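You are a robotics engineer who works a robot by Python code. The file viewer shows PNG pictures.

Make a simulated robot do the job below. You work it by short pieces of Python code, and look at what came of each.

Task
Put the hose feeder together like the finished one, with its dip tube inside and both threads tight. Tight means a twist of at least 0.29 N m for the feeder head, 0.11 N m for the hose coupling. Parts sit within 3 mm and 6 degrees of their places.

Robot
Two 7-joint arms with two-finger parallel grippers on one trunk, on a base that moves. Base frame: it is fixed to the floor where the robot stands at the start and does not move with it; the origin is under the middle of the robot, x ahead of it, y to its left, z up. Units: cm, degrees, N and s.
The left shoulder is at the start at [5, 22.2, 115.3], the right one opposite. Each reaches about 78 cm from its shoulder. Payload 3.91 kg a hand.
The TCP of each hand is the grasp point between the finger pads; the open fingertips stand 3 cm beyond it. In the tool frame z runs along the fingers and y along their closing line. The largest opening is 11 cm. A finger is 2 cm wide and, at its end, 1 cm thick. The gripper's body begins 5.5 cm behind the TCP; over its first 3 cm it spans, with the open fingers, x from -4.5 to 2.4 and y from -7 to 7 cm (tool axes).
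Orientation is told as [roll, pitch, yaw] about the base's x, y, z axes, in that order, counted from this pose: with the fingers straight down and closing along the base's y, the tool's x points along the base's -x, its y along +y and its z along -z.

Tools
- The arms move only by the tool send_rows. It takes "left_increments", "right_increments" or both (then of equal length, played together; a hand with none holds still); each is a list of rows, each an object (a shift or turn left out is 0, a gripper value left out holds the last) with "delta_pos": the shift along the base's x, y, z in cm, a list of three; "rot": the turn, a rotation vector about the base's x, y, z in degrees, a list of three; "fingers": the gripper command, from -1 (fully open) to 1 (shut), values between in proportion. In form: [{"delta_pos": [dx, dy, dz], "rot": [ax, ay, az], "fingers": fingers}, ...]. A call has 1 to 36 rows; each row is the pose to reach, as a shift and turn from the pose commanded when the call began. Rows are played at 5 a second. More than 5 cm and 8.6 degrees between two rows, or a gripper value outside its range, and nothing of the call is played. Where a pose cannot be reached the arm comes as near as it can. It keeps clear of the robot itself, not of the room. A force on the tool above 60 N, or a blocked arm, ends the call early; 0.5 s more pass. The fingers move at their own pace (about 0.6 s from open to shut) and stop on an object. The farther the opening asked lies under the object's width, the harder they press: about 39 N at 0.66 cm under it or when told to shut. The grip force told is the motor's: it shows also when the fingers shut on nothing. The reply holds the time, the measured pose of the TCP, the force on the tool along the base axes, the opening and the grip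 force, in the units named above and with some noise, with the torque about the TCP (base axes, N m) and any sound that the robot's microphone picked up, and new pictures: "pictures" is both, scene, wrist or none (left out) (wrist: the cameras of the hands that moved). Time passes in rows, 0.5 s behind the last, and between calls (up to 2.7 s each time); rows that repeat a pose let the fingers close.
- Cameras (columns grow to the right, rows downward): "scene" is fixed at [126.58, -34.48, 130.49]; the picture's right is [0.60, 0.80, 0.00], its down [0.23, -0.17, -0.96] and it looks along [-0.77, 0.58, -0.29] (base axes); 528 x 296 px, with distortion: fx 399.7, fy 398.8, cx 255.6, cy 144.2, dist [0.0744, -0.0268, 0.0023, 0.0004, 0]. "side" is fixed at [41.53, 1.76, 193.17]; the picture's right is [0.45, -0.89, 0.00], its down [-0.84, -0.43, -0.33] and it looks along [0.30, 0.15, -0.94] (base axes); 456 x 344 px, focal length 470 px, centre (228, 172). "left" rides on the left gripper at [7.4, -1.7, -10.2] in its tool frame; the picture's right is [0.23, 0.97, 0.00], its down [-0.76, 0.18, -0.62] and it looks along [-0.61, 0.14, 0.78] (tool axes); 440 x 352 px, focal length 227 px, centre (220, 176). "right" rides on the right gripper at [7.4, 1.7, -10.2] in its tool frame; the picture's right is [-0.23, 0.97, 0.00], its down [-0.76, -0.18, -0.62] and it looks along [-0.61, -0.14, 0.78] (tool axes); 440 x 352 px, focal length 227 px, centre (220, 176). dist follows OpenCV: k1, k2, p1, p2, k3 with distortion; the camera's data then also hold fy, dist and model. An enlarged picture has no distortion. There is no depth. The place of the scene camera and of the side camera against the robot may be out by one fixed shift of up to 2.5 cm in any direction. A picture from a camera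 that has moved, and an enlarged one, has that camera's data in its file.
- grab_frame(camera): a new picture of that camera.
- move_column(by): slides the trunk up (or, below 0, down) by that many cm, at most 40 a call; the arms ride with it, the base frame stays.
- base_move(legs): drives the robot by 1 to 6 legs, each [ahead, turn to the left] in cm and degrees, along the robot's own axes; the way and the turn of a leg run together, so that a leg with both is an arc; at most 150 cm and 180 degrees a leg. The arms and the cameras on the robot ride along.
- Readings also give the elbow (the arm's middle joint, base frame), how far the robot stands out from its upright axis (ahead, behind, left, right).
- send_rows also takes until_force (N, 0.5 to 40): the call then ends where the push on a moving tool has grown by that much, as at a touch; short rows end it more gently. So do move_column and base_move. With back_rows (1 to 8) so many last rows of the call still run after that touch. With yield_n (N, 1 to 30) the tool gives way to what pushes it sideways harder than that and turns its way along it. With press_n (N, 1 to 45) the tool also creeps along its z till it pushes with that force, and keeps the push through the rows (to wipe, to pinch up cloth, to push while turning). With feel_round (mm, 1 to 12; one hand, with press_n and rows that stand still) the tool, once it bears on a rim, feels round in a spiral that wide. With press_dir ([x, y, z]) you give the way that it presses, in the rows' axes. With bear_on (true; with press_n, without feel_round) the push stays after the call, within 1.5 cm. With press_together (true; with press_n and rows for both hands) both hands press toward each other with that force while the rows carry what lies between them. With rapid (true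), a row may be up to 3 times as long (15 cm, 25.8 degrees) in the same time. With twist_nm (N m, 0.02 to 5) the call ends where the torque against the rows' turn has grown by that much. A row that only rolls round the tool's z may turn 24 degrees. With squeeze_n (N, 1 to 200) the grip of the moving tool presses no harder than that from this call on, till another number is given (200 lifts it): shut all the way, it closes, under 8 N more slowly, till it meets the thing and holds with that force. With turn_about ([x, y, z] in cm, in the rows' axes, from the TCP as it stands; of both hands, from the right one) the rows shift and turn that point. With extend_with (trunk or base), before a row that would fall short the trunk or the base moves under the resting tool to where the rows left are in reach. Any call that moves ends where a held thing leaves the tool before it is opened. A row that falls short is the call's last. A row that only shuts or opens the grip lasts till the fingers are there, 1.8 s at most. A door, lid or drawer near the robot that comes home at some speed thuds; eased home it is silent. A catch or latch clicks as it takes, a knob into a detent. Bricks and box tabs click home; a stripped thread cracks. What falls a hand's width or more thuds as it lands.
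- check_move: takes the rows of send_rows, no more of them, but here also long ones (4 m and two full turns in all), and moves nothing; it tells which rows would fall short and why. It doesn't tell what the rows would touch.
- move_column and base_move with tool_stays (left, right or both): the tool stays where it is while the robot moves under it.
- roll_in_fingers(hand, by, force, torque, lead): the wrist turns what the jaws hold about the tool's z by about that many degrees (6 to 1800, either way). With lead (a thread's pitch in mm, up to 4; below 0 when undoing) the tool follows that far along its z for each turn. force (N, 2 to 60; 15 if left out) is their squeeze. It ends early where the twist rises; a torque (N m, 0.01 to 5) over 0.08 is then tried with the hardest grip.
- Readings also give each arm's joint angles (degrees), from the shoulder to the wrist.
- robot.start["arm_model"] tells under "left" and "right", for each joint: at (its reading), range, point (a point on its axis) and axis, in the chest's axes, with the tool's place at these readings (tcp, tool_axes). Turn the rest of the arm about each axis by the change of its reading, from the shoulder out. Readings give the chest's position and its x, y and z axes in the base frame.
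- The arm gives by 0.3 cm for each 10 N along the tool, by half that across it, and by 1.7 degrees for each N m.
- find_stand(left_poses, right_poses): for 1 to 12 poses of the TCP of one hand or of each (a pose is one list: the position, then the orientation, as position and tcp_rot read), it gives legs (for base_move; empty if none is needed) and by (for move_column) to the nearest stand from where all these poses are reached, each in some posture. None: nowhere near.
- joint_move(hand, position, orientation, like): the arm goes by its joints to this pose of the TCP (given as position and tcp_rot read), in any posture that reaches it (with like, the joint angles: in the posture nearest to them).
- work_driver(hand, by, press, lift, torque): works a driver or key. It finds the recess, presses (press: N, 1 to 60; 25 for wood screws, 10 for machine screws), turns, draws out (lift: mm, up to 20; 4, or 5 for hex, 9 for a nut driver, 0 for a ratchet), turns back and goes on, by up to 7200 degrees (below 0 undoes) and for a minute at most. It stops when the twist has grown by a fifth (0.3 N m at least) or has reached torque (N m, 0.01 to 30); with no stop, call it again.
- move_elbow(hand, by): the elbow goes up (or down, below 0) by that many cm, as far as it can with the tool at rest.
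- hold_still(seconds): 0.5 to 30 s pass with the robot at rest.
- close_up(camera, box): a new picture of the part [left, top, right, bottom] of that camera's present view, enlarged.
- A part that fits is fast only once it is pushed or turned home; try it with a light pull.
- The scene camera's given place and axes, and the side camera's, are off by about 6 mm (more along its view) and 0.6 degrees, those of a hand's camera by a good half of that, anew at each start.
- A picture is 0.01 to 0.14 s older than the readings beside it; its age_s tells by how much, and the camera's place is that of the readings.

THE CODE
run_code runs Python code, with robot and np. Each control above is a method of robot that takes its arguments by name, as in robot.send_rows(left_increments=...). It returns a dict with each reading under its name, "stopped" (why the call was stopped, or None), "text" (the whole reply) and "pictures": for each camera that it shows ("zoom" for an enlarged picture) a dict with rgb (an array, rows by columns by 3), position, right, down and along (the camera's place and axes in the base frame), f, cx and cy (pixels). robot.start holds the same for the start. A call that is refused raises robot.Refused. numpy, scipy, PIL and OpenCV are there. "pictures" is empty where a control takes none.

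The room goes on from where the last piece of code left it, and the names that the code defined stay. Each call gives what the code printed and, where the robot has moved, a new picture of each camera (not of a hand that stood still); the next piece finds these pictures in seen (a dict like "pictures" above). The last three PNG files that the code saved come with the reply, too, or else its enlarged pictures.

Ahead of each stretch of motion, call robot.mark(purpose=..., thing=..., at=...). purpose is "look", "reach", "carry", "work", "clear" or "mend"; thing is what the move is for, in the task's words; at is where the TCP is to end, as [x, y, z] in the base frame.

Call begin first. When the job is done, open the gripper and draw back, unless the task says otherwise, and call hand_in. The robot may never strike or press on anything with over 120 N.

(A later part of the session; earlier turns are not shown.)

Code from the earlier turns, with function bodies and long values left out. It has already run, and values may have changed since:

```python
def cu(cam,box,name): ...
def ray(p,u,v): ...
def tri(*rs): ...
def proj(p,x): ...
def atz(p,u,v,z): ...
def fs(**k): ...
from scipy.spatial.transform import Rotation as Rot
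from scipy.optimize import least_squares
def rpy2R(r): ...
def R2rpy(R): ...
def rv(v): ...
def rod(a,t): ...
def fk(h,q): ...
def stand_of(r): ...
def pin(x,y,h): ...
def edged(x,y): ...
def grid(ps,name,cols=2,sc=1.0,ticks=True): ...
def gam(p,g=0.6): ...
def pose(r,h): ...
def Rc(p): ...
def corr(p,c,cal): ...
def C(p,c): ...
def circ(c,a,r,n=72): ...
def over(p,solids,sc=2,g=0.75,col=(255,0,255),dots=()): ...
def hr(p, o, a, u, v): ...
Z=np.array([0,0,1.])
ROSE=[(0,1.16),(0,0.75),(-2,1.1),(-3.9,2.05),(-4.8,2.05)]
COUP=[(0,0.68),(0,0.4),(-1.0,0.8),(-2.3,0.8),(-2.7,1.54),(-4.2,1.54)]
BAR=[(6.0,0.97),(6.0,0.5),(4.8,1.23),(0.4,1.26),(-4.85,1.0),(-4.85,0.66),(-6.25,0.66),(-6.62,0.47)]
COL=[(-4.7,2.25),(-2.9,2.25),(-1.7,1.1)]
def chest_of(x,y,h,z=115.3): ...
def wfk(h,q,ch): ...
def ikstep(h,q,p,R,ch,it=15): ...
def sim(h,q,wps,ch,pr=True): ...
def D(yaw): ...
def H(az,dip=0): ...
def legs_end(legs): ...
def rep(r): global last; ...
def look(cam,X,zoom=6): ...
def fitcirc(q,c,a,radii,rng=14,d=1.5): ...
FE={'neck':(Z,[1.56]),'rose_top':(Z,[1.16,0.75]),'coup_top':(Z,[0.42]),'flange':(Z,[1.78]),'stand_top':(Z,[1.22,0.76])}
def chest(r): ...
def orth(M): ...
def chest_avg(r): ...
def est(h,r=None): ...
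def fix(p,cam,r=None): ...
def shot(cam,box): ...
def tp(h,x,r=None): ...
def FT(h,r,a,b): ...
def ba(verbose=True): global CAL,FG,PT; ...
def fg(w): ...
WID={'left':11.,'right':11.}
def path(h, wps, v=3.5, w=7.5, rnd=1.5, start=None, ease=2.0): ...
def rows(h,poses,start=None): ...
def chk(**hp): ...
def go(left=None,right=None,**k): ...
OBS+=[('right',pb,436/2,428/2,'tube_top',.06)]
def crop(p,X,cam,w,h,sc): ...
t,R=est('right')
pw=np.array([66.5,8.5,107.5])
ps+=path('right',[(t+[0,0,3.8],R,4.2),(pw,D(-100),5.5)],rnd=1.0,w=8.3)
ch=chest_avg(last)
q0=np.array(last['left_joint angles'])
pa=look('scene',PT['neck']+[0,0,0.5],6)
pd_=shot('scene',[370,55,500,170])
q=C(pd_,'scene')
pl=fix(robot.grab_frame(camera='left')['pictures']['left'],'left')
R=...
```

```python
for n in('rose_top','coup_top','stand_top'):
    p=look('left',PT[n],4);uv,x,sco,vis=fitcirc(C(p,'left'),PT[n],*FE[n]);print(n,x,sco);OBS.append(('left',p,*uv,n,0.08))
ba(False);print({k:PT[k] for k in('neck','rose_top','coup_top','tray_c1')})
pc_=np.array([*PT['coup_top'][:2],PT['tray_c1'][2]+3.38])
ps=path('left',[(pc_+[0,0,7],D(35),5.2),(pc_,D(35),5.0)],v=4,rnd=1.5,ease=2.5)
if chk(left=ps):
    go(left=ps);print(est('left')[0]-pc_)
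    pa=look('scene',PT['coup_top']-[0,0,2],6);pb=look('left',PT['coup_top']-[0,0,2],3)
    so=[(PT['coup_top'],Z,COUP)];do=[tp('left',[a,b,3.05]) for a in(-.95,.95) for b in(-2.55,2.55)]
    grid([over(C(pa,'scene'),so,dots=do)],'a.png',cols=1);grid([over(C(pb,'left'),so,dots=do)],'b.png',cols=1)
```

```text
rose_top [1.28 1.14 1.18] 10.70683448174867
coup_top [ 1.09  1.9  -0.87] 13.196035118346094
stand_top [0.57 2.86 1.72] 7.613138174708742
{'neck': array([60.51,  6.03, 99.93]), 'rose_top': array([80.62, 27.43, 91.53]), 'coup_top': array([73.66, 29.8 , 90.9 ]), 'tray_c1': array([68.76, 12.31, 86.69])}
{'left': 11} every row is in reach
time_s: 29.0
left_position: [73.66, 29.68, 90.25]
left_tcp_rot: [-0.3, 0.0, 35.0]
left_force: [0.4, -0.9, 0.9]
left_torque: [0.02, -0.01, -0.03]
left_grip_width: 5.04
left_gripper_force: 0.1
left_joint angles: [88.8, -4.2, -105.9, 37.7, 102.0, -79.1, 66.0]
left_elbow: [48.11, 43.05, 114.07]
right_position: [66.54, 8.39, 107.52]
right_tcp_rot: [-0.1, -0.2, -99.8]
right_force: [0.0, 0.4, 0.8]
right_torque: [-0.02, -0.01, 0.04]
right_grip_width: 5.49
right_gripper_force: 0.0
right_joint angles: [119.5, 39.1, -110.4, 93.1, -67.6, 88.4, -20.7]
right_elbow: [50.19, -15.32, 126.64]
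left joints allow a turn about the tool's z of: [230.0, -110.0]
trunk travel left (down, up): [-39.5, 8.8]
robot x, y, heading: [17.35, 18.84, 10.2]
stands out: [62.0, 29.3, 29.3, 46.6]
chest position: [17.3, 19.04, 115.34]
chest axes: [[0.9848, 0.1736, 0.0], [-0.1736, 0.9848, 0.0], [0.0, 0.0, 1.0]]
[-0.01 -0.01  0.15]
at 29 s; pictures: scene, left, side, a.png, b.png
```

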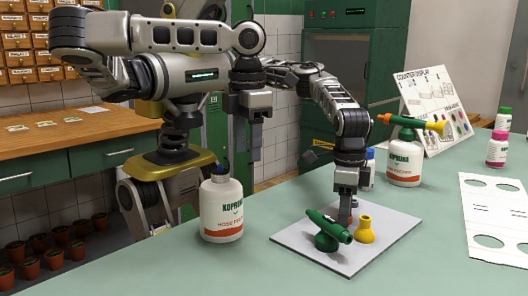

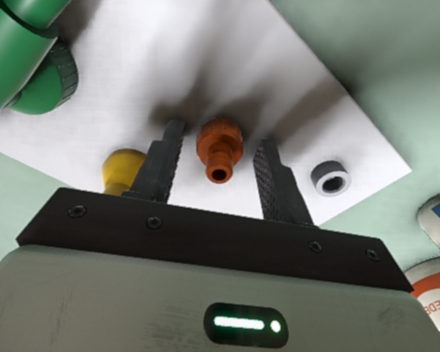

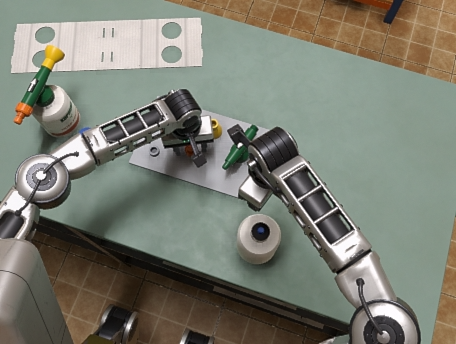

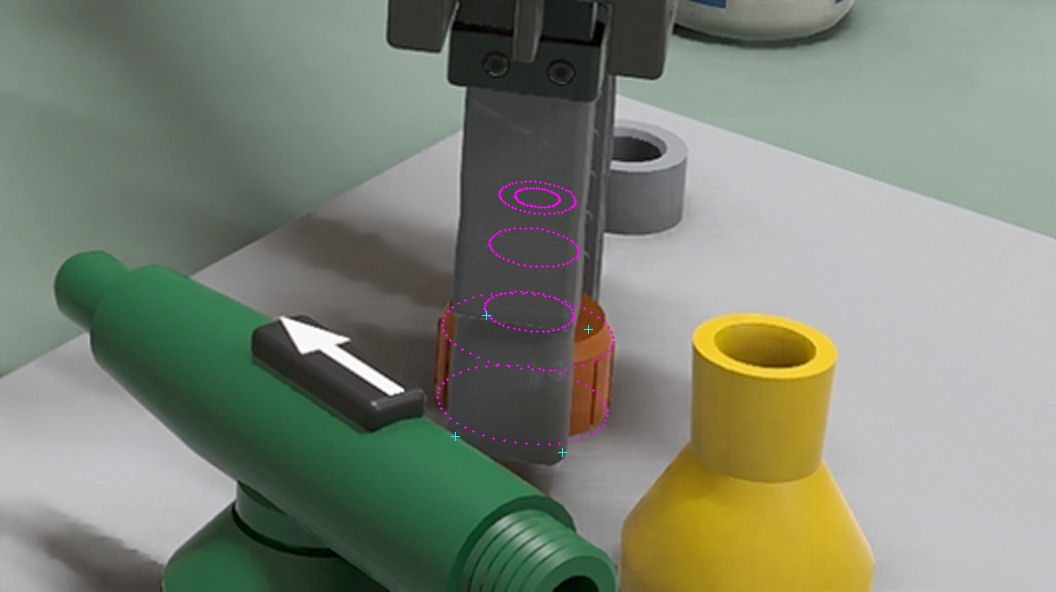

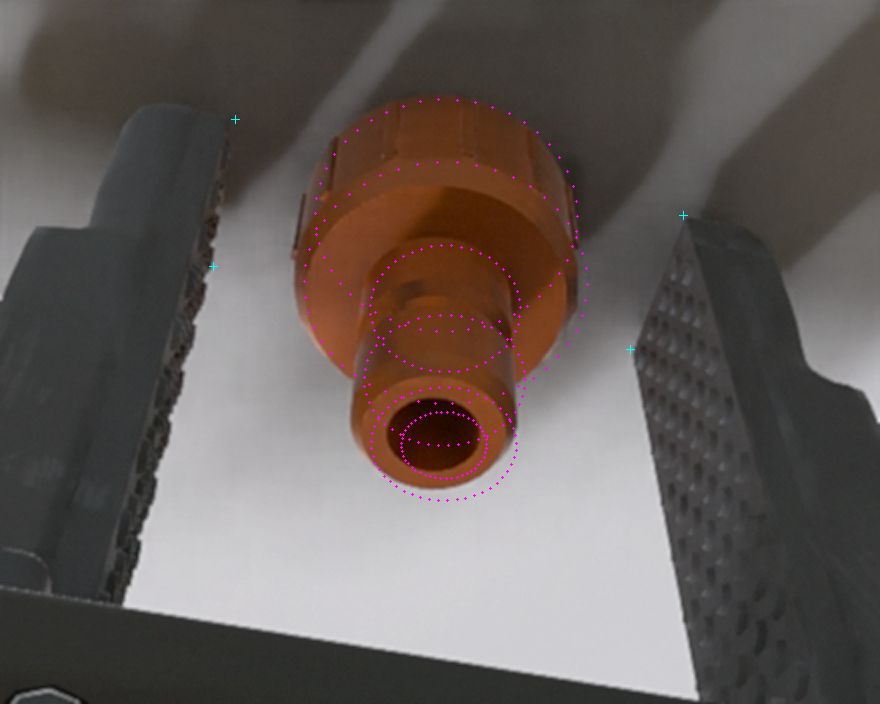

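```python
t,R=est('left');pc2=t+R@[0.05,-0.08,0.1]
Rl=D(35)
go(left=[(pc2,Rl,3.8),(pc2,Rl,0),(pc2,Rl,0)],squeeze_n=25)
pb=look('left',PT['coup_top']-[0,0,2],3)
so=[(tp('left',[0,0,-0.75]),-est('left')[1][:,2],COUP)];grid([over(C(pb,'left'),so)],'b.png',cols=1)
if 2.6<last['left_grip_width']<3.3:
    LZ_GRASP=est('left')[0][2]
    pwl=np.array([64,40,117.])
    ps=path('left',[(pc2+[0,0,7.5],D(40),0),(pwl,D(105),0)],v=4,w=8.3,rnd=1.5)
    if chk(left=ps):
        robot.mark(purpose='carry',thing='hose coupling',at=[float(x) for x in pwl])
        go(left=ps)
        pa=look('scene',tp('left',[0,0,1.5]),6)
        so=[(tp('left',[0,0,-0.75]),-est('left')[1][:,2],COUP)];grid([over(C(pa,'scene'),so)],'a.png',cols=1)
```

```text
time_s: 30.4
left_position: [73.65, 29.74, 90.18]
left_tcp_rot: [0.0, 0.1, 35.0]
left_force: [0.3, 0.0, -0.1]
left_mean force: [-0.32, -0.61, -0.25]
left_torque: [-0.03, 0.01, 0.01]
left_grip_width: 3.0
left_gripper_force: 22.5
left_joint angles: [88.5, -5.1, -105.8, 36.1, 102.0, -79.6, 65.4]
left_elbow: [47.9, 42.41, 114.0]
right_position: [66.54, 8.39, 107.53]
right_tcp_rot: [-0.1, -0.2, -99.8]
right_force: [-0.1, 0.0, -0.4]
right_mean force: [0.64, 0.13, 0.33]
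right_torque: [0.0, -0.01, 0.01]
right_grip_width: 5.49
right_gripper_force: 0.1
right_joint angles: [119.5, 39.1, -110.4, 93.1, -67.6, 88.4, -20.7]
right_elbow: [50.19, -15.32, 126.64]
left joints allow a turn about the tool's z of: [230.0, -110.0]
trunk travel left (down, up): [-39.5, 8.8]
robot x, y, heading: [17.35, 18.84, 10.2]
stands out: [62.2, 29.3, 29.3, 46.6]
chest position: [17.3, 19.04, 115.34]
chest axes: [[0.9848, 0.1736, 0.0], [-0.1736, 0.9848, 0.0], [0.0, 0.0, 1.0]]
{'left': 12} every row is in reach
time_s: 33.2
left_position: [64.03, 39.95, 117.01]
left_tcp_rot: [0.1, -0.1, 104.9]
left_force: [-0.9, 0.1, -0.6]
left_torque: [-0.01, 0.01, 0.01]
left_grip_width: 3.0
left_gripper_force: 22.3
left_joint angles: [123.0, 22.7, -103.9, 70.7, 118.7, -99.8, 141.7]
left_elbow: [40.18, 55.71, 130.04]
right_position: [66.53, 8.4, 107.53]
right_tcp_rot: [-0.1, -0.2, -99.8]
right_force: [0.1, -0.3, -0.2]
right_torque: [-0.05, -0.01, 0.01]
right_grip_width: 5.49
right_gripper_force: 0.1
right_joint angles: [119.6, 39.1, -110.4, 93.0, -67.5, 88.5, -20.7]
right_elbow: [50.19, -15.32, 126.64]
left joints allow a turn about the tool's z of: [320.0, -30.0]
trunk travel left (down, up): [-39.5, 8.8]
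robot x, y, heading: [17.35, 18.84, 10.2]
stands out: [55.3, 29.3, 38.9, 46.6]
chest position: [17.35, 18.97, 115.24]
chest axes: [[0.9848, 0.1736, 0.0], [-0.1736, 0.9848, -0.0001], [0.0, 0.0001, 1.0]]
at 33 s; pictures: scene, left, side, b.png, a.png
```

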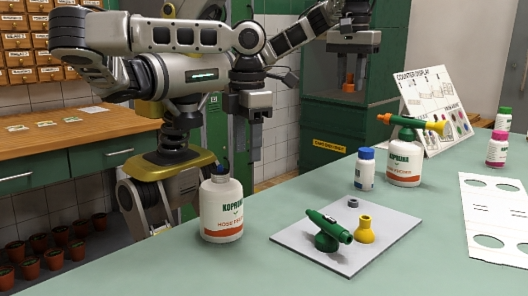

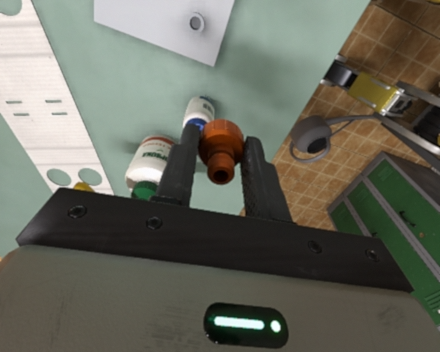

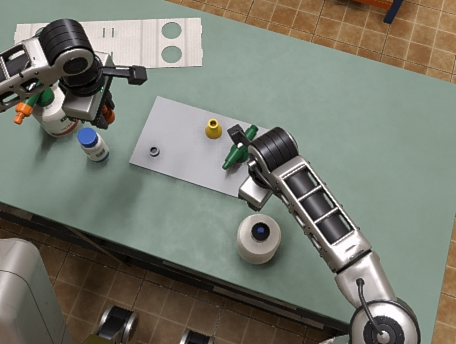

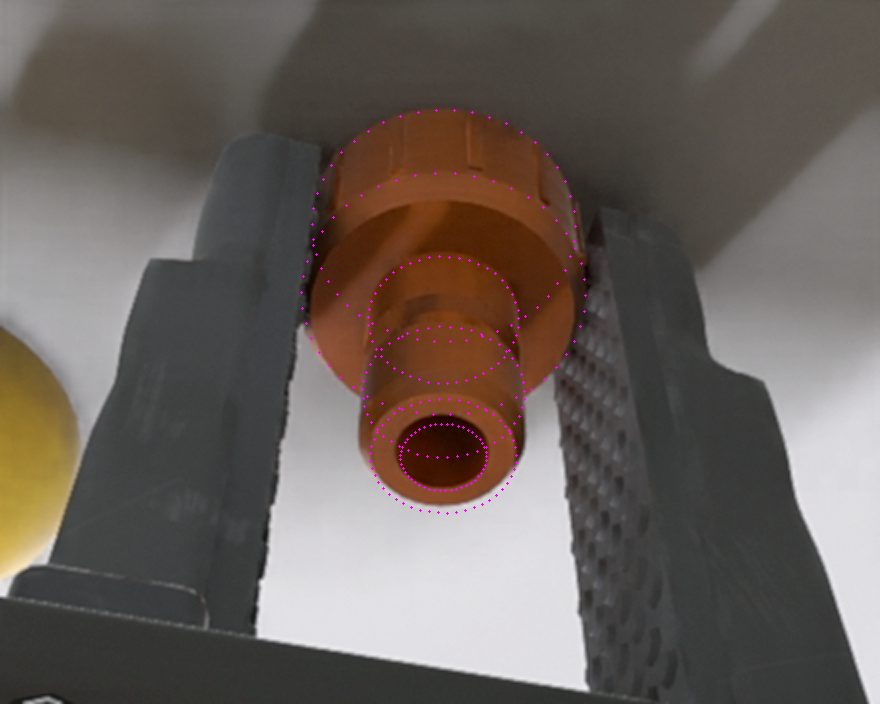

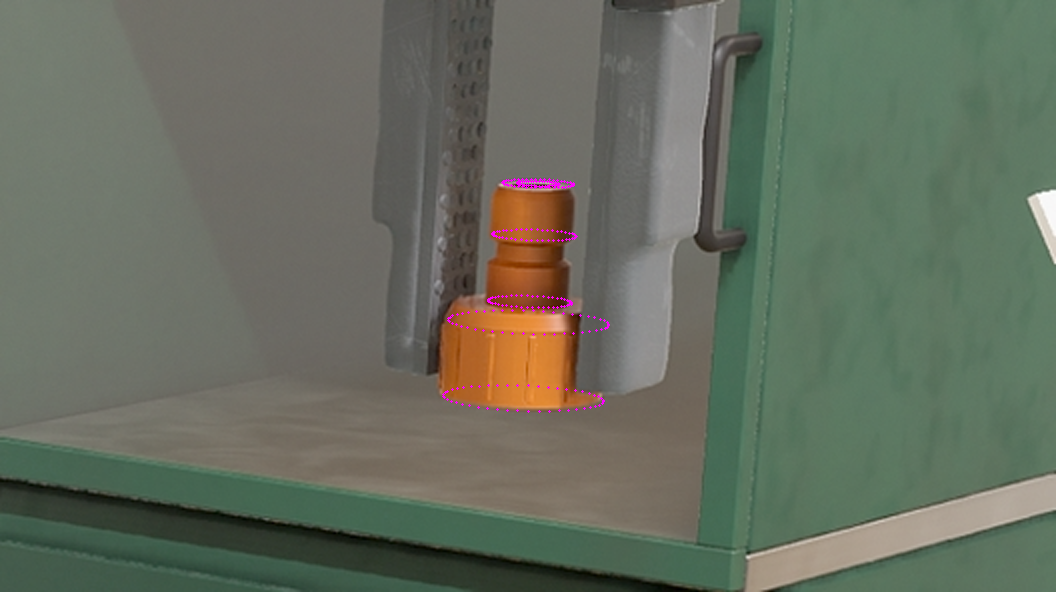

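```python
ab=PT['thread_end']-PT['spig'];ab[2]=0;ab/=np.linalg.norm(ab);ya=np.degrees(np.arctan2(ab[1],ab[0]))
hc=PT['thread_end']-6.03*ab;print(hc,ya)
Rh=D(ya+180);ph=hc+[0,0,1.7]
ps=path('right',[(ph+[0,0,7],D(ya+184),5.5),(ph,Rh,5.5)],v=3.5,w=8.3,rnd=1.3,ease=2.5)
if chk(right=ps):
    robot.mark(purpose='reach',thing='feeder head',at=[float(x) for x in ph])
    go(right=ps);print(est('right')[0]-ph)
    pa=look('scene',hc,6);pb=shot('right',[110,0,385,220])
    so=[(hc,ab,BAR),(hc,Z,COL),(PT['rose_top'],Z,ROSE[:2])];do=[tp('right',[a,b,3.05]) for a in(-.95,.95) for b in(-2.8,2.8)]
    grid([over(C(pa,'scene'),so,dots=do)],'a.png',cols=1);grid([over(C(pb,'right'),so,dots=do)],'b.png',cols=1)
```

```text
[78.33 19.05 91.46] -8.210915692672566
{'right': 15} every row is in reach
time_s: 36.6
left_position: [64.06, 39.93, 116.97]
left_tcp_rot: [0.1, -0.2, 104.8]
left_force: [-1.1, 0.8, -0.8]
left_torque: [0.03, -0.03, -0.01]
left_grip_width: 3.0
left_gripper_force: 22.8
left_joint angles: [122.9, 22.7, -103.9, 70.8, 118.6, -99.7, 141.7]
left_elbow: [40.18, 55.71, 130.04]
right_position: [78.34, 19.12, 93.07]
right_tcp_rot: [0.0, -0.2, 171.8]
right_force: [0.4, 0.0, 0.6]
right_torque: [0.0, 0.0, -0.03]
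right_grip_width: 5.49
right_gripper_force: 0.0
right_joint angles: [96.3, 5.2, -119.1, 40.1, -63.5, 77.3, 48.5]
right_elbow: [55.29, 2.35, 117.48]
right joints allow a turn about the tool's z of: [130.0, -220.0]
trunk travel left (down, up): [-39.5, 8.8]
robot x, y, heading: [17.35, 18.84, 10.2]
stands out: [69.1, 29.3, 38.9, 30.5]
chest position: [17.36, 19.04, 115.23]
chest axes: [[0.9848, 0.1736, -0.0001], [-0.1736, 0.9848, -0.0001], [0.0001, 0.0001, 1.0]]
[-0.06  0.08 -0.14]
at 37 s; pictures: scene, right, side, a.png, b.png
```

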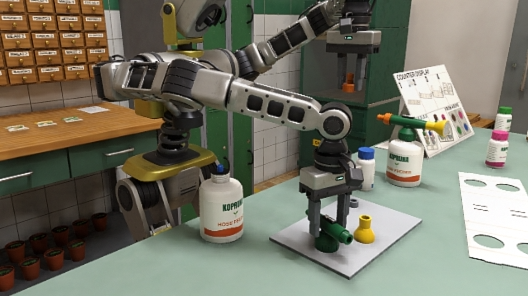

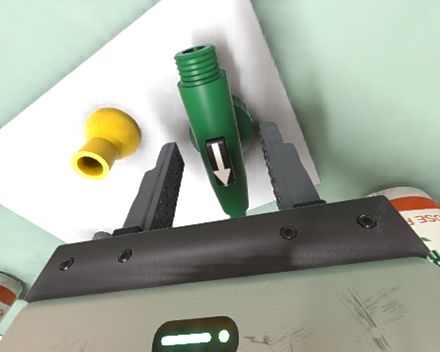

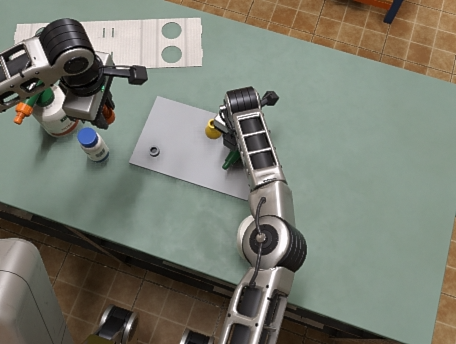

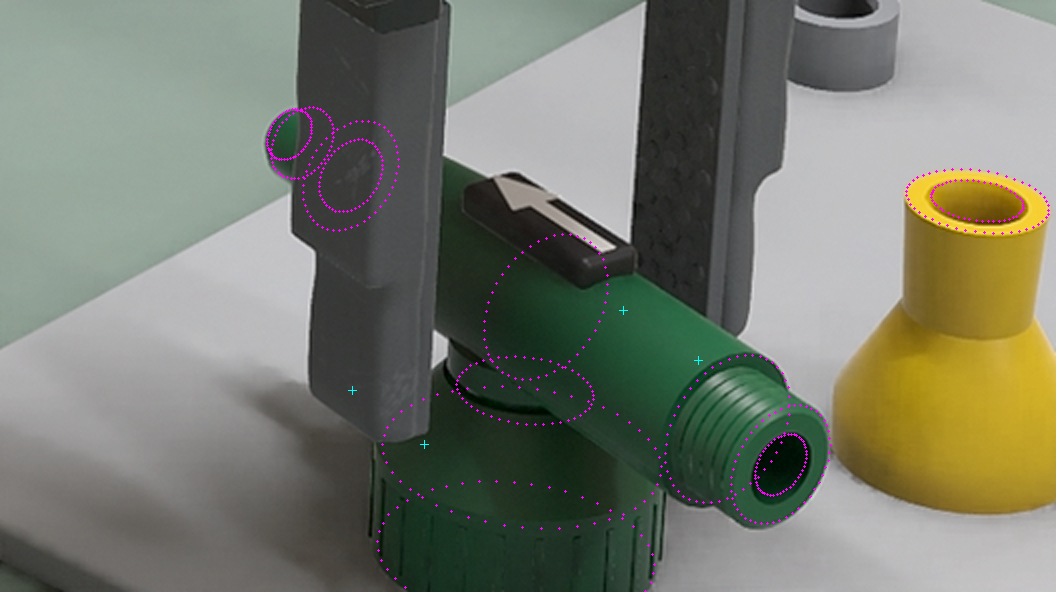

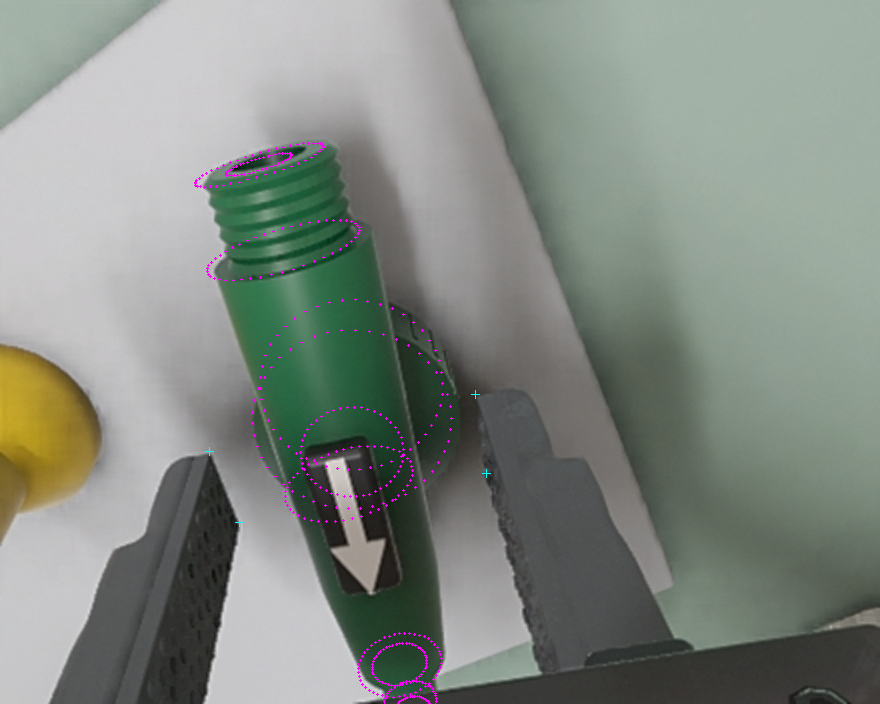

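```python
OBS+=[('right',pb,270/2,156/2,'thread_end',.07),('right',pb,371/2,595/2,'arrow_tip',.08)]
p=look('right',PT['rose_top'],4);uv,x,sco,vis=fitcirc(C(p,'right'),PT['rose_top'],*FE['rose_top']);print(x,sco);OBS.append(('right',p,*uv,'rose_top',0.07))
ba(False);print({k:PT[k] for k in('neck','rose_top','thread_end','spig','tray_c1')})
ab=PT['thread_end']-PT['spig'];ab[2]=0;ab/=np.linalg.norm(ab);ya=np.degrees(np.arctan2(ab[1],ab[0]))
hc=PT['thread_end']-6.03*ab;print(hc,ya)
Rh=D(ya+180);ph=hc+[0,-0.04,1.65];print(ph-est('right')[0])
go(right=[(ph,Rh,3.3),(ph,Rh,0),(ph,Rh,0)],squeeze_n=200)
def head_sol(off=(0,0,1.65),r=None):
    t,R=est('right',r);c=t+R@np.array(off);return [(c,R[:,0],BAR),(c,-R[:,2],COL)]
pa=look('scene',hc,6);pb=shot('right',[110,0,385,220]);HEAD_REF=pb
so=head_sol()
grid([over(C(pa,'scene'),so)],'a.png',cols=1);grid([over(C(pb,'right'),so)],'b.png',cols=1)
```

```text
[ 12.15 -10.2    0.56] 7.831650705957575
{'neck': array([60.49,  5.99, 99.91]), 'rose_top': array([80.65, 27.36, 91.48]), 'thread_end': array([84.32, 18.09, 91.44]), 'spig': array([71.76, 19.94, 91.45]), 'tray_c1': array([68.76, 12.24, 86.66])}
[78.35 18.97 91.44] -8.378800042972319
[ 0.08 -0.21  0.07]
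time_s: 37.4
left_position: [64.06, 39.92, 116.97]
left_tcp_rot: [0.1, -0.2, 104.8]
left_force: [0.6, 0.2, -0.2]
left_mean force: [-0.02, 0.06, -0.26]
left_torque: [-0.02, -0.04, 0.04]
left_grip_width: 3.0
left_gripper_force: 22.1
left_joint angles: [122.9, 22.7, -103.9, 70.8, 118.6, -99.7, 141.7]
left_elbow: [40.18, 55.71, 130.04]
right_position: [78.35, 19.01, 93.1]
right_tcp_rot: [0.1, 0.1, 171.8]
right_force: [0.4, -0.3, 0.3]
right_mean force: [-0.57, -0.19, -0.13]
right_torque: [0.04, 0.02, -0.03]
right_grip_width: 2.46
right_gripper_force: 39.5
right_joint angles: [96.6, 5.4, -119.3, 40.5, -63.7, 77.2, 48.6]
right_elbow: [55.63, 2.07, 117.79]
right joints allow a turn about the tool's z of: [130.0, -220.0]
trunk travel left (down, up): [-39.5, 8.8]
robot x, y, heading: [17.35, 18.84, 10.2]
stands out: [69.1, 29.3, 38.9, 30.7]
chest position: [17.36, 19.02, 115.23]
chest axes: [[0.9848, 0.1736, -0.0001], [-0.1736, 0.9848, 0.0], [0.0001, 0.0, 1.0]]
at 37 s; pictures: scene, right, side, a.png, b.png
```

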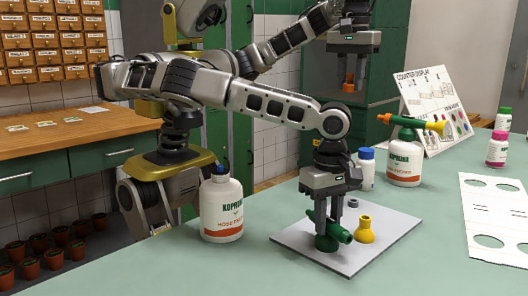

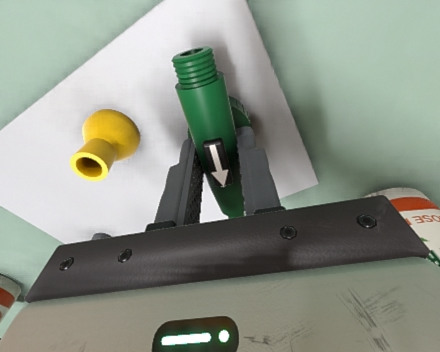

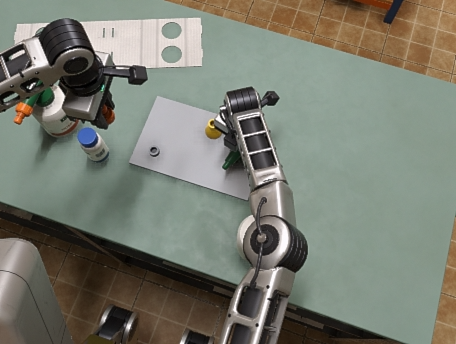

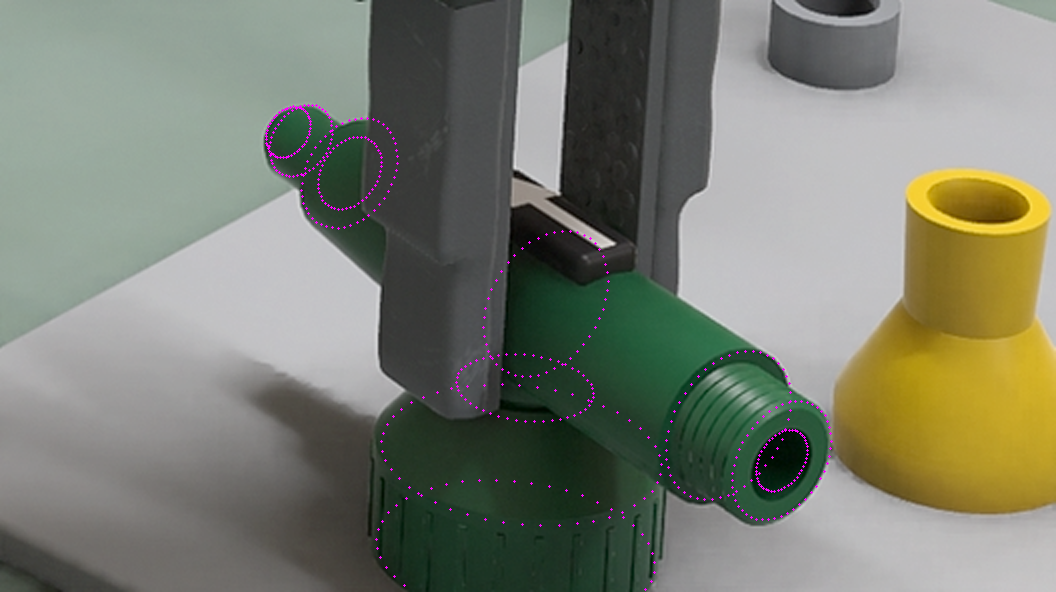

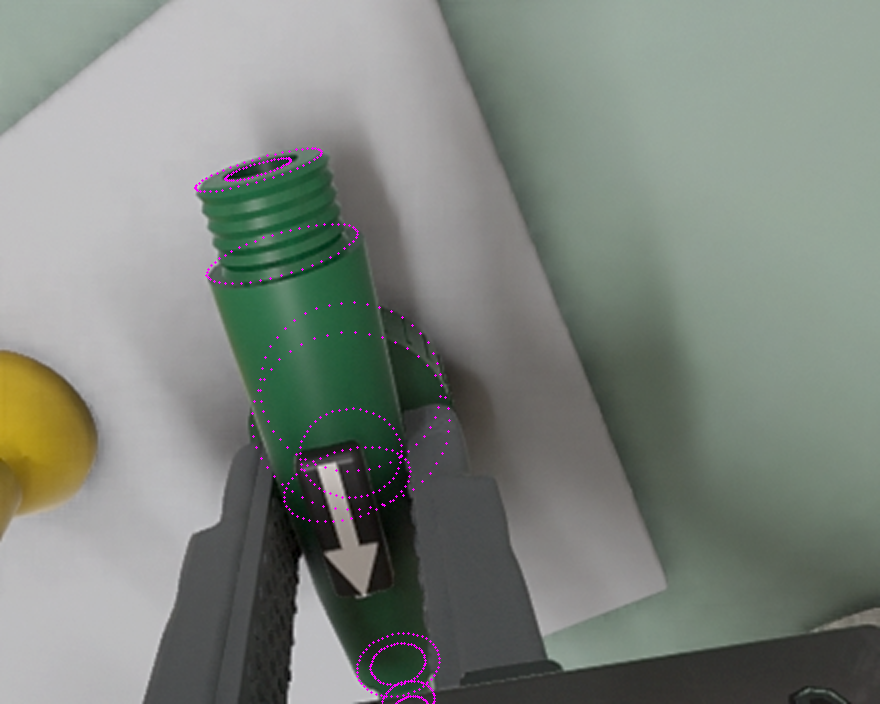

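```python
HOFF=np.array([0,0,1.67])
ch=chest_avg(last);qr=np.array(last['right_joint angles'])
def botdist(x):
    r=np.linalg.norm(x[:2]-PT['neck'][:2])
    return min(np.hypot(max(r-4.5,0),max(x[2]-97.8,0)),np.hypot(max(r-1.9,0),max(x[2]-101.5,0)))
def armclear(h,q):
    p,R,pp,_=wfk(h,q,ch)
    return min([botdist(pp[3]+(pp[5]-pp[3])*a)-5 for a in np.linspace(0,1,15)]+[botdist(pp[3])-8])
for az in (0,10,20):
  for j3 in(-100,-120,-135):
    Rz=H(az);pz=PT['rose_top']+[0,0,7.3]-Rz@HOFF
    q1,e=ikstep('right',[90,-5,j3,80,-20,-60,0],pz,Rz,ch,100)
    q2,e2=ikstep('right',q1,pz-[0,0,2.6],Rz,ch,100)
    print(az,q1.round(0),round(e,2),wfk('right',q1,ch)[2][3].round(1),round(armclear('right',q2),1))
Rz=H(8);pz=PT['rose_top']+[0,0,7.3]-Rz@HOFF
qa,e=ikstep('right',qr,ph+[0,0,6],Rh,ch,100)
q1,e=ikstep('right',[95,-5,-125,80,-20,-60,0],pz+[0,0,3],Rz,ch,100)
for a in np.linspace(0,1,11):
    q=qa+(q1-qa)*a;p,R,pp,_=wfk('right',q,ch);print(q.round(0),p.round(1),R[:,2],'spig',(p+R@[-6.6,0,1.67]).round(1),pp[5].round(1))
```

```text
0 [ 100.   -5. -139.   79.   18.  -82.  -44.] 0.0 [ 54.3   7.2 118.6] 5.9
0 [ 101.   -8. -142.   79.   21.  -81.  -41.] 0.0 [ 53.9   8.2 119.5] 6.7
0 [ 102.   -8. -143.   79.   22.  -81.  -41.] 0.0 [ 53.8   8.3 119.6] 6.8
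10 [ 101.    1. -140.   85.    7.  -77.  -42.] 0.0 [ 55.1   4.1 119.3] 3.6
10 [ 105.   -5. -147.   85.   12.  -75.  -34.] 0.01 [ 54.1   6.6 121.1] 4.8
10 [ 105.   -5. -147.   85.   12.  -75.  -34.] 0.01 [ 54.1   6.6 121.1] 4.8
20 [ 100.    8. -139.   89.   -7.  -69.  -40.] 0.0 [ 55.6   0.6 119.1] 0.7
20 [ 105.    2. -147.   89.   -2.  -70.  -32.] 0.01 [ 54.9   3.3 121.3] 2.0
20 [ 105.    2. -147.   89.   -2.  -70.  -32.] 0.01 [ 54.9   3.3 121.3] 2.0
[ 102.    6. -118.   40.  -62.   83.   48.] [78.4 18.9 99.1] [ 0.  0. -1.] spig [71.8 19.9 97.4] [ 78.4  18.9 118.1]
[ 103.    5. -121.   45.  -54.   67.   40.] [78.5 25.1 98.2] [ 0.09  0.22 -0.97] spig [72.1 25.2 96. ] [ 76.8  21.  116.7]
[ 104.    4. -123.   50.  -46.   51.   31.] [78.1 30.6 98.2] [ 0.16  0.42 -0.9 ] spig [72.  30.4 95.1] [ 75.1  22.7 115.2]
[ 104.    2. -126.   54.  -38.   36.   23.] [77.6 35.2 98.7] [ 0.23  0.58 -0.78] spig [72.1 35.  94.8] [ 73.3  24.1 113.6]
[ 105.    1. -129.   59.  -30.   20.   15.] [77.4 38.4 99.6] [ 0.31  0.7  -0.64] spig [72.4 38.7 94.9] [ 71.4  25.2 111.9]
[ 106.    0. -132.   64.  -22.    4.    6.] [ 77.5  40.2 100.5] [ 0.42  0.75 -0.51] spig [73.3 41.2 95.2] [ 69.5  25.9 110.1]
[ 107.   -1. -135.   68.  -14.  -12.   -2.] [ 78.   40.4 101.2] [ 0.55  0.75 -0.38] spig [74.9 42.1 95.4] [ 67.6  26.3 108.3]
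[ 107.   -2. -138.   73.   -6.  -28.  -11.] [ 78.8  39.1 101.5] [ 0.69  0.67 -0.27] spig [76.8 41.2 95.3] [ 65.7  26.3 106.6]
[ 108.   -3. -140.   78.    2.  -44.  -19.] [ 79.5  36.3 101.6] [ 0.82  0.54 -0.17] spig [78.8 38.3 95.1] [ 63.8  26.  104.9]
[ 109.   -4. -143.   83.   10.  -59.  -28.] [ 79.7  32.2 101.6] [ 0.93  0.36 -0.09] spig [80.2 33.6 94.9] [ 62.   25.4 103.3]
[ 110.   -5. -146.   87.   17.  -75.  -36.] [ 79.   27.1 101.8] [ 0.99  0.14 -0.  ] spig [80.7 27.4 95.2] [ 60.2  24.5 101.8]
at 37 s; pictures: none, as the robot has not moved
```

```python
Rz=H(2);pz=PT['rose_top']+[0,0,7.25]-Rz@HOFF
q1,e=ikstep('right',[95,-5,-125,80,-20,-60,0],pz+[0,0,2],Rz,ch,100)
qa,e=ikstep('right',qr,ph+[0,0,4.5],Rh,ch,100)
PL={}
for b in (0.2,0.4,0.7,1.0):
    wps=[]
    for a in np.linspace(0,1,11):
        p,R,pp,_=wfk('right',qa+(q1-qa)*a,ch);pl_=(ph+[0,0,4.5])*(1-a)+(pz+[0,0,2])*a
        p=pl_+b*(p-pl_);p[2]=pl_[2]+2.5*np.sin(np.pi*a**0.6)
        wps.append((p,R,0))
    wps.append((pz,Rz,0))
    ps=path('right',wps,v=3,w=7,rnd=1.0);PL[b]=ps
    q=qr.copy();cl=[];low=[]
    for p,R,o in ps:
        q=sim('right',q,[('',p,R)],ch,False);cl.append(armclear('right',q))
        pts_=np.concatenate([circ(p+R@[0,0,6.35],R[:,2],2.3,16),circ(p+R@[-6.6,0,1.67],R[:,0],.66,8)])
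        low.append(min(np.hypot(max(np.linalg.norm(x[:2]-PT['rose_top'][:2])-2,0),max(x[2]-91.5,0)) for x in pts_))
    print(b,q.round(0),np.min(cl),np.round(low,1));chk(right=ps)
```

```text
0.2 [  24.  -23.   24.  103. -164.   13.  -80.] -5.0 [4.4 4.4 3.3 2.7 2.9 3.4 3.2 2.9 3.2 3.7 4.1 4.7 5.2 4.7 4.2 3.7 3.3 3.
 2.8 2.7 2.6 2.6 1.5 0.6]
{'right': 24} every row is in reach
0.4 [  24.  -23.   24.  103. -164.   13.  -80.] -5.0 [4.4 4.4 3.  2.2 2.7 2.7 2.4 2.7 3.3 4.  5.1 6.2 6.4 6.1 5.7 5.2 4.5 3.8
 3.2 2.7 2.6 2.6 1.5 0.6]
{'right': 24} every row is in reach
0.7 [ 104.  -10. -147.   80. -157.   79.  143.] -2.3847115142671327 [4.4 4.4 2.5 1.8 2.2 2.  2.4 3.4 5.3 7.2 9.  9.7 9.9 9.8 9.3 8.6 7.4 6.2
 4.8 3.5 2.7 2.6 1.5 0.6]
{'right': 24} every row is in reach
1.0 [ 104.  -10. -147.   80. -157.   79.  143.] -0.6319403742373568 [ 4.4  4.3  2.   1.6  1.7  2.   3.6  6.3  9.1 11.5 13.1 14.  14.4 14.3
 13.6 12.5 10.9  9.1  7.   4.9  3.1  2.6  1.5  0.6]
{'right': 24} every row is in reach
at 37 s; pictures: scene, side
```

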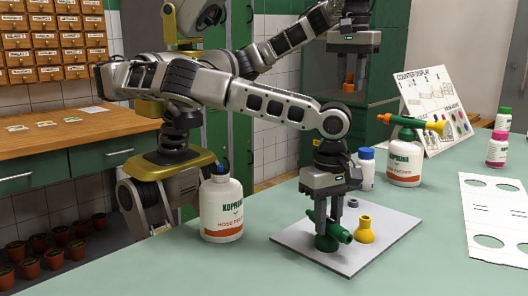

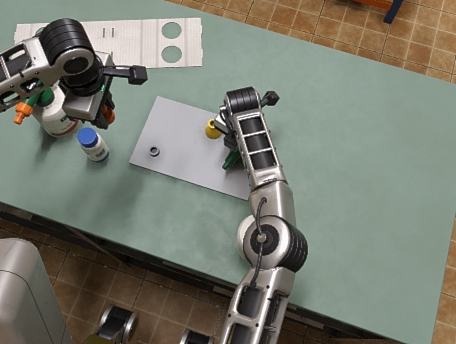

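```python
def ik_j3(h,q,p,R,j3):
    s=least_squares(lambda q:np.concatenate([wfk(h,q,ch)[0]-p,Rot.from_matrix(wfk(h,q,ch)[1]@R.T).as_rotvec(degrees=True),[0.2*(q[2]-j3)]]),np.array(q,float));return s.x
Rmid=wfk('right',qa+(q1-qa)*0.15,ch)[1];pmid=np.array([78.0,23.5,102.3])
ps=path('right',[(ph+[0,0,7.5],Rh,0),(pmid,Rmid,0)],v=3,w=7,rnd=1.0)
low=[]
for p,R,o in ps:
    pts_=circ(p+R@[0,0,6.35],R[:,2],2.3,16)
    low.append(min(np.hypot(max(np.linalg.norm(x[:2]-PT['rose_top'][:2])-2,0),max(x[2]-91.5,0)) for x in pts_))
print(np.round(low,1))
if min(low)>2 and chk(right=ps):
    robot.mark(purpose='carry',thing='feeder head',at=[float(x) for x in pz])
    go(right=ps)
    qr=np.array(last['right_joint angles']);pz3=pz+[0,0,3.0]
    q1=ik_j3('right',q1,pz3,Rz,-138);print(q1,wfk('right',q1,ch)[2][3],armclear('right',ik_j3('right',q1,pz-[0,0,2.5],Rz,-138)))
    for a in np.linspace(0,1,11):
        q=qr+(q1-qr)*a;p,R,pp,_=wfk('right',q,ch);print(q.round(0),p.round(1),'spig',(p+R@[-6.6,0,1.67]).round(1),pp[5].round(1),round(armclear('right',q),1))
```

```text
[4.4 4.4 4.7 4.5 4.3 4.7 4.7 4.6]
{'right': 8} every row is in reach
time_s: 39.5
left_position: [64.05, 39.93, 116.97]
left_tcp_rot: [0.1, -0.2, 104.8]
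left_force: [0.6, -0.4, -0.4]
left_torque: [0.01, 0.02, -0.02]
left_grip_width: 3.0
left_gripper_force: 22.7
left_joint angles: [122.9, 22.7, -103.9, 70.8, 118.6, -99.7, 141.7]
left_elbow: [40.18, 55.71, 130.04]
right_position: [78.09, 23.36, 102.45]
right_tcp_rot: [-19.4, 9.4, -174.7]
right_force: [-0.8, 0.8, 0.1]
right_torque: [-0.04, -0.02, 0.03]
right_grip_width: 2.46
right_gripper_force: 38.6
right_joint angles: [105.0, 15.9, -110.5, 57.6, -60.2, 64.7, 38.7]
right_elbow: [55.36, -3.28, 122.36]
right joints allow a turn about the tool's z of: [150.0, -210.0]
trunk travel left (down, up): [-39.5, 8.8]
robot x, y, heading: [17.35, 18.84, 10.2]
stands out: [68.3, 29.3, 38.9, 35.8]
chest position: [17.35, 19.03, 115.25]
chest axes: [[0.9848, 0.1736, -0.0001], [-0.1736, 0.9848, -0.0001], [0.0, 0.0001, 1.0]]
[ 104.38   -3.26 -138.     83.54   18.19  -80.81  -45.11] [ 54.24   6.05 121.14] 4.935900614122772
[ 105.   16. -110.   58.  -60.   65.   39.] [ 78.   23.4 102.4] spig [71.8 23.4 99.7] [ 75.7  16.8 120. ] 14.4
[ 105.   14. -113.   60.  -52.   50.   30.] [ 77.5  28.9 102.4] spig [71.6 28.7 99.1] [ 74.4  18.8 118.3] 13.9
[ 105.   12. -116.   63.  -45.   36.   22.] [ 77.1  33.4 103. ] spig [71.6 33.5 99. ] [ 73.   20.6 116.4] 13.0
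[ 105.   10. -119.   65.  -37.   21.   14.] [ 76.9  36.9 103.8] spig [72.  37.5 99.1] [ 71.5  22.2 114.6] 12.1
[ 105.    8. -122.   68.  -29.    6.    5.] [ 77.2  39.1 104.5] spig [72.9 40.4 99.3] [ 70.   23.5 112.7] 11.3
[ 105.    6. -124.   71.  -21.   -8.   -3.] [ 77.9  40.  104.9] spig [74.5 42.1 99.4] [ 68.4  24.6 110.8] 10.6
[ 105.    4. -127.   73.  -13.  -23.  -12.] [ 78.7  39.6 104.8] spig [76.4 42.2 99. ] [ 66.7  25.5 108.9] 10.0
[ 105.    2. -130.   76.   -5.  -37.  -20.] [ 79.6  38.  104.3] spig [78.4 40.7 98.2] [ 65.   26.1 107. ] 9.4
[ 105.    1. -132.   78.    3.  -52.  -28.] [ 80.1  35.2 103.4] spig [80.1 37.6 97. ] [ 63.3  26.5 105.2] 9.0
[ 104.   -1. -135.   81.   10.  -66.  -37.] [ 80.   31.6 102.5] spig [81.  33.1 95.9] [ 61.7  26.7 103.4] 8.6
[ 104.   -3. -138.   84.   18.  -81.  -45.] [ 79.   27.3 101.7] spig [80.7 27.4 95.1] [ 60.   26.6 101.7] 8.4
at 40 s; pictures: scene, right, side
```

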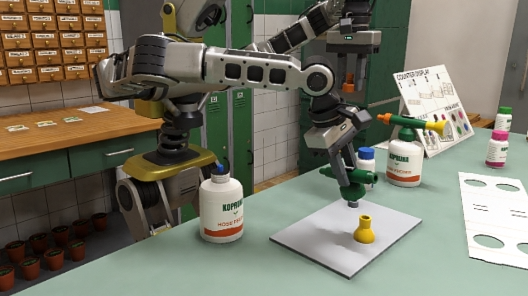

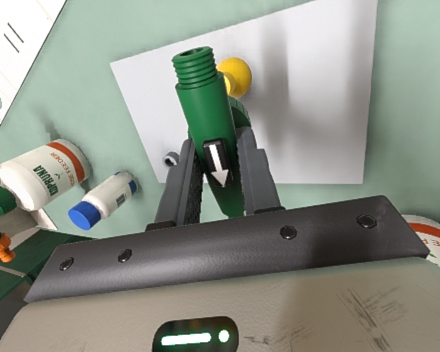

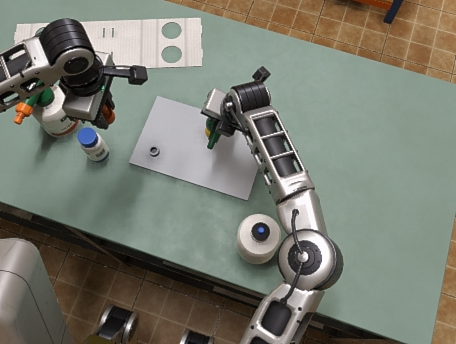

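```python
import warnings;warnings.filterwarnings('ignore')
def ang(A,B): return np.degrees(Rot.from_matrix(A@B.T).magnitude())
print(ang(pose(last,'right')[1],Rmid),R2rpy(Rz),ang(rpy2R(R2rpy(Rz)),Rz))
assert ang(pose(last,'right')[1],Rmid)<1 and ang(rpy2R(R2rpy(Rz)),Rz)<0.1
try:
    rep(robot.joint_move(hand='right',position=[float(x) for x in pz3],orientation=[float(x) for x in R2rpy(Rz)],like=[float(x) for x in q1]))
    print(est('right')[0]-pz3,ang(est('right')[1],Rz),ang(pose(last,'right')[1],Rz))
    pa=look('scene',PT['rose_top']+[0,0,3],6);pb=look('side',PT['rose_top']+[0,0,4],6)
    so=head_sol(HOFF)+[(PT['rose_top'],Z,ROSE[:2])]
    grid([over(C(pa,'scene'),so)],'a.png',cols=1);grid([over(C(pb,'side'),so)],'b.png',cols=1)
except robot.Refused as e: print('refused',e)
```

```text
0.3238004901924675 [178.  90.   0.] 2.5466030577337136e-14
refused it found no way there; nothing moved
at 40 s; pictures: scene, side
```

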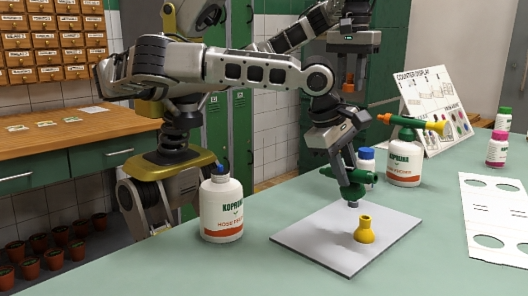

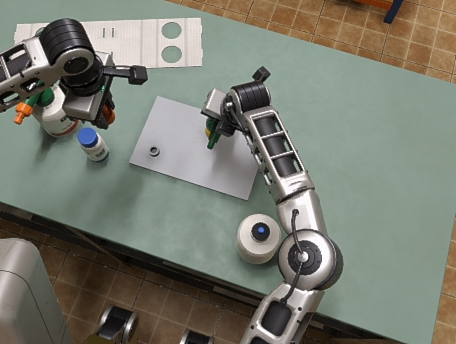

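```python
done=False
for dz,az,dip in ((2,2,1),(4,2,1),(4,10,5),(6,15,10)):
    Rq=H(az,dip);pq=pz3+[0,0,dz]
    qq=ik_j3('right',q1,pq,Rq,-135)
    zs=[(lambda f:(f[0]+f[1]@[-6.6,0,1.67])[2])(wfk('right',qr+(qq-qr)*a,ch)) for a in np.linspace(0,1,11)]
    print(dz,az,dip,qq.round(0),min(zs),armclear('right',qq))
    try:
        rep(robot.joint_move(hand='right',position=[float(x) for x in pq],orientation=[float(x) for x in R2rpy(Rq)],like=[float(x) for x in qq]));done=True;break
    except robot.Refused as e: print('refused',e)
```

```text
2 2 1 [ 107.   -1. -135.   86.   19.  -80.  -48.] 97.10387649038029 9.327649039670439
refused it found no way there; nothing moved
4 2 1 [ 110.   -1. -135.   87.   22.  -79.  -49.] 99.10387649004929 10.730194831819961
refused it found no way there; nothing moved
4 10 5 [ 112.    4. -135.   92.   17.  -70.  -49.] 99.01158176824252 9.919295820032678
refused it found no way there; nothing moved
6 15 10 [ 118.    7. -135.   94.   21.  -60.  -52.] 99.71776505799723 11.480854545556124
refused it found no way there; nothing moved
at 40 s; pictures: scene, side
```

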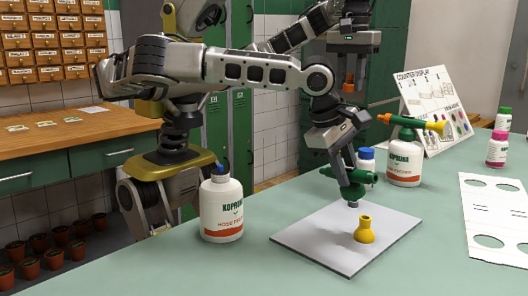

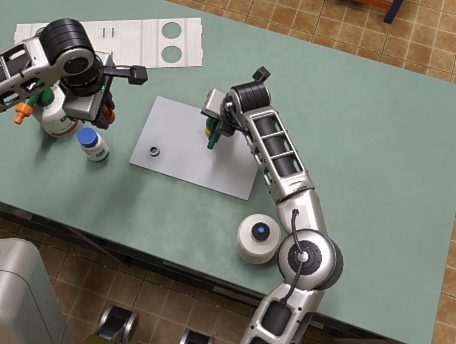

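```python
def jposes(h,qs,w=7.5):
    out=[]
    for qa_,qb_ in zip(qs[:-1],qs[1:]):
        f=[wfk(h,qa_+(qb_-qa_)*a,ch) for a in np.linspace(0,1,21)]
        n=int(np.ceil(max(max(ang(f[i][1],f[i+1][1])/w,np.linalg.norm(f[i][0]-f[i+1][0])/4) for i in range(20))*20))
        out+=[(*wfk(h,qa_+(qb_-qa_)*i/n,ch)[:2],0) for i in range(1,n+1)]
    return out
def probe(h,ps):
    for sg in(1,-1):
        p,R,o=ps[-1];n=min(36-len(ps),15)
        ex=[(p,R@rv([0,0,sg*24*(i+1)]),o) for i in range(n)]
        print(len(ps),sg,robot.check_move(**{h+'_increments':rows(h,ps+ex)})['text'][:170])
qA=qr+(q1-qr)*0.27;qB=qA.copy();qB[5]=-25
print(qA.round(0))
for qs in([qr,qA],[qr,qA,qB],[qr,qA,qB,q1]):
    ps=jposes('right',qs);probe('right',ps)
q=qr.copy()
for p,R,o in ps:
    q=sim('right',q,[('',p,R)],ch,False);print(p.round(1),q.round(0),round(armclear('right',q),1))
```

```text
[ 105.   11. -118.   65.  -39.   25.   16.]
6 1 right hand would fall short: row 15, 16, 17, 18, 19, 20, 21 (row 15: joint 3, 7 at its end (1 is at the shoulder); short by 0.1 cm and 15.0 degrees; another posture of th
6 -1 right hand would fall short: row 15, 16, 17, 18, 19, 20, 21 (row 15: joint 7 at its end (1 is at the shoulder); short by 0.1 cm and 11.0 degrees; another posture of the a
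13 1 right hand would fall short: row 28 (row 28: the arm would meet the robot's body; short by 0.0 cm and 5.0 degrees; another posture of the arm reaches the last pose; with 
13 -1 right hand would fall short: row 24, 25, 26, 27, 28 (row 24: joint 5, 7 at its end (1 is at the shoulder); short by 0.2 cm and 4.0 degrees; another posture of the arm rea
27 1 every row is in reach
27 -1 right hand would fall short: row 33, 34, 35, 36 (row 33: joint 3, 7 at its end (1 is at the shoulder); short by 0.3 cm and 9.0 degrees; another posture of the arm reaches
[ 77.8  26.  102.3] [ 103.   16. -108.   59.  -60.   60.   36.] 13.6
[ 77.6  28.4 102.4] [ 102.   15. -106.   60.  -60.   54.   34.] 12.8
[ 77.4  30.6 102.6] [ 100.   15. -104.   61.  -61.   49.   31.] 12.1
[ 77.2  32.6 102.9] [  99.   15. -103.   62.  -62.   44.   30.] 11.3
[ 77.   34.4 103.2] [  97.   14. -102.   63.  -63.   38.   28.] 10.6
[ 76.9  36.  103.6] [  96.   14. -101.   65.  -64.   33.   28.] 10.0
[ 78.5  36.6 105.2] [  96.   14. -102.   65.  -67.   25.   31.] 10.1
[ 80.   37.  107.1] [  97.   13. -104.   65.  -70.   18.   35.] 10.5
[ 81.3  37.1 109. ] [ 100.   13. -109.   65.  -74.    8.   43.] 11.3
[ 82.5  37.  111.1] [ 110.    7. -129.   65.  -67.   -9.   54.] 13.5
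[ 83.6  36.7 113.2] [ 114.    4. -137.   65.  -52.  -19.   48.] 14.3
[ 84.4  36.1 115.4] [ 115.    3. -140.   65.  -43.  -27.   42.] 14.5
[ 85.1  35.3 117.5] [ 115.    2. -140.   65.  -37.  -33.   38.] 14.5
[ 84.6  35.7 116.8] [ 115.    1. -142.   66.  -32.  -37.   33.] 14.1
[ 84.2  35.9 116.1] [ 115.   -0. -143.   67.  -27.  -40.   28.] 13.8
[ 83.9  36.  115.2] [ 115.   -2. -144.   69.  -22.  -43.   24.] 13.4
[ 83.6  35.9 114.2] [ 115.   -3. -145.   70.  -17.  -46.   19.] 13.1
[ 83.3  35.6 113.1] [ 115.   -5. -147.   71.  -11.  -49.   15.] 12.9
[ 83.   35.3 111.9] [ 115.   -6. -147.   73.   -7.  -52.    9.] 12.5
[ 82.7  34.8 110.7] [ 114.   -7. -147.   74.   -2.  -55.    3.] 12.2
[ 82.3  34.1 109.4] [ 114.   -7. -147.   75.    2.  -57.   -2.] 11.8
[ 81.9  33.3 108.1] [ 113.   -8. -147.   77.    7.  -60.   -8.] 11.5
[ 81.5  32.3 106.7] [ 112.   -8. -147.   78.   11.  -63.  -14.] 11.2
[ 81.   31.3 105.4] [ 112.   -9. -147.   79.   15.  -67.  -20.] 10.9
[ 80.4  30.  104.1] [ 111.   -9. -147.   81.   19.  -70.  -26.] 10.6
[ 79.7  28.7 102.9] [ 110.  -10. -147.   82.   22.  -74.  -31.] 10.3
[ 79.   27.3 101.7] [ 109.  -10. -147.   84.   26.  -78.  -37.] 10.0
at 40 s; pictures: scene, side
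```

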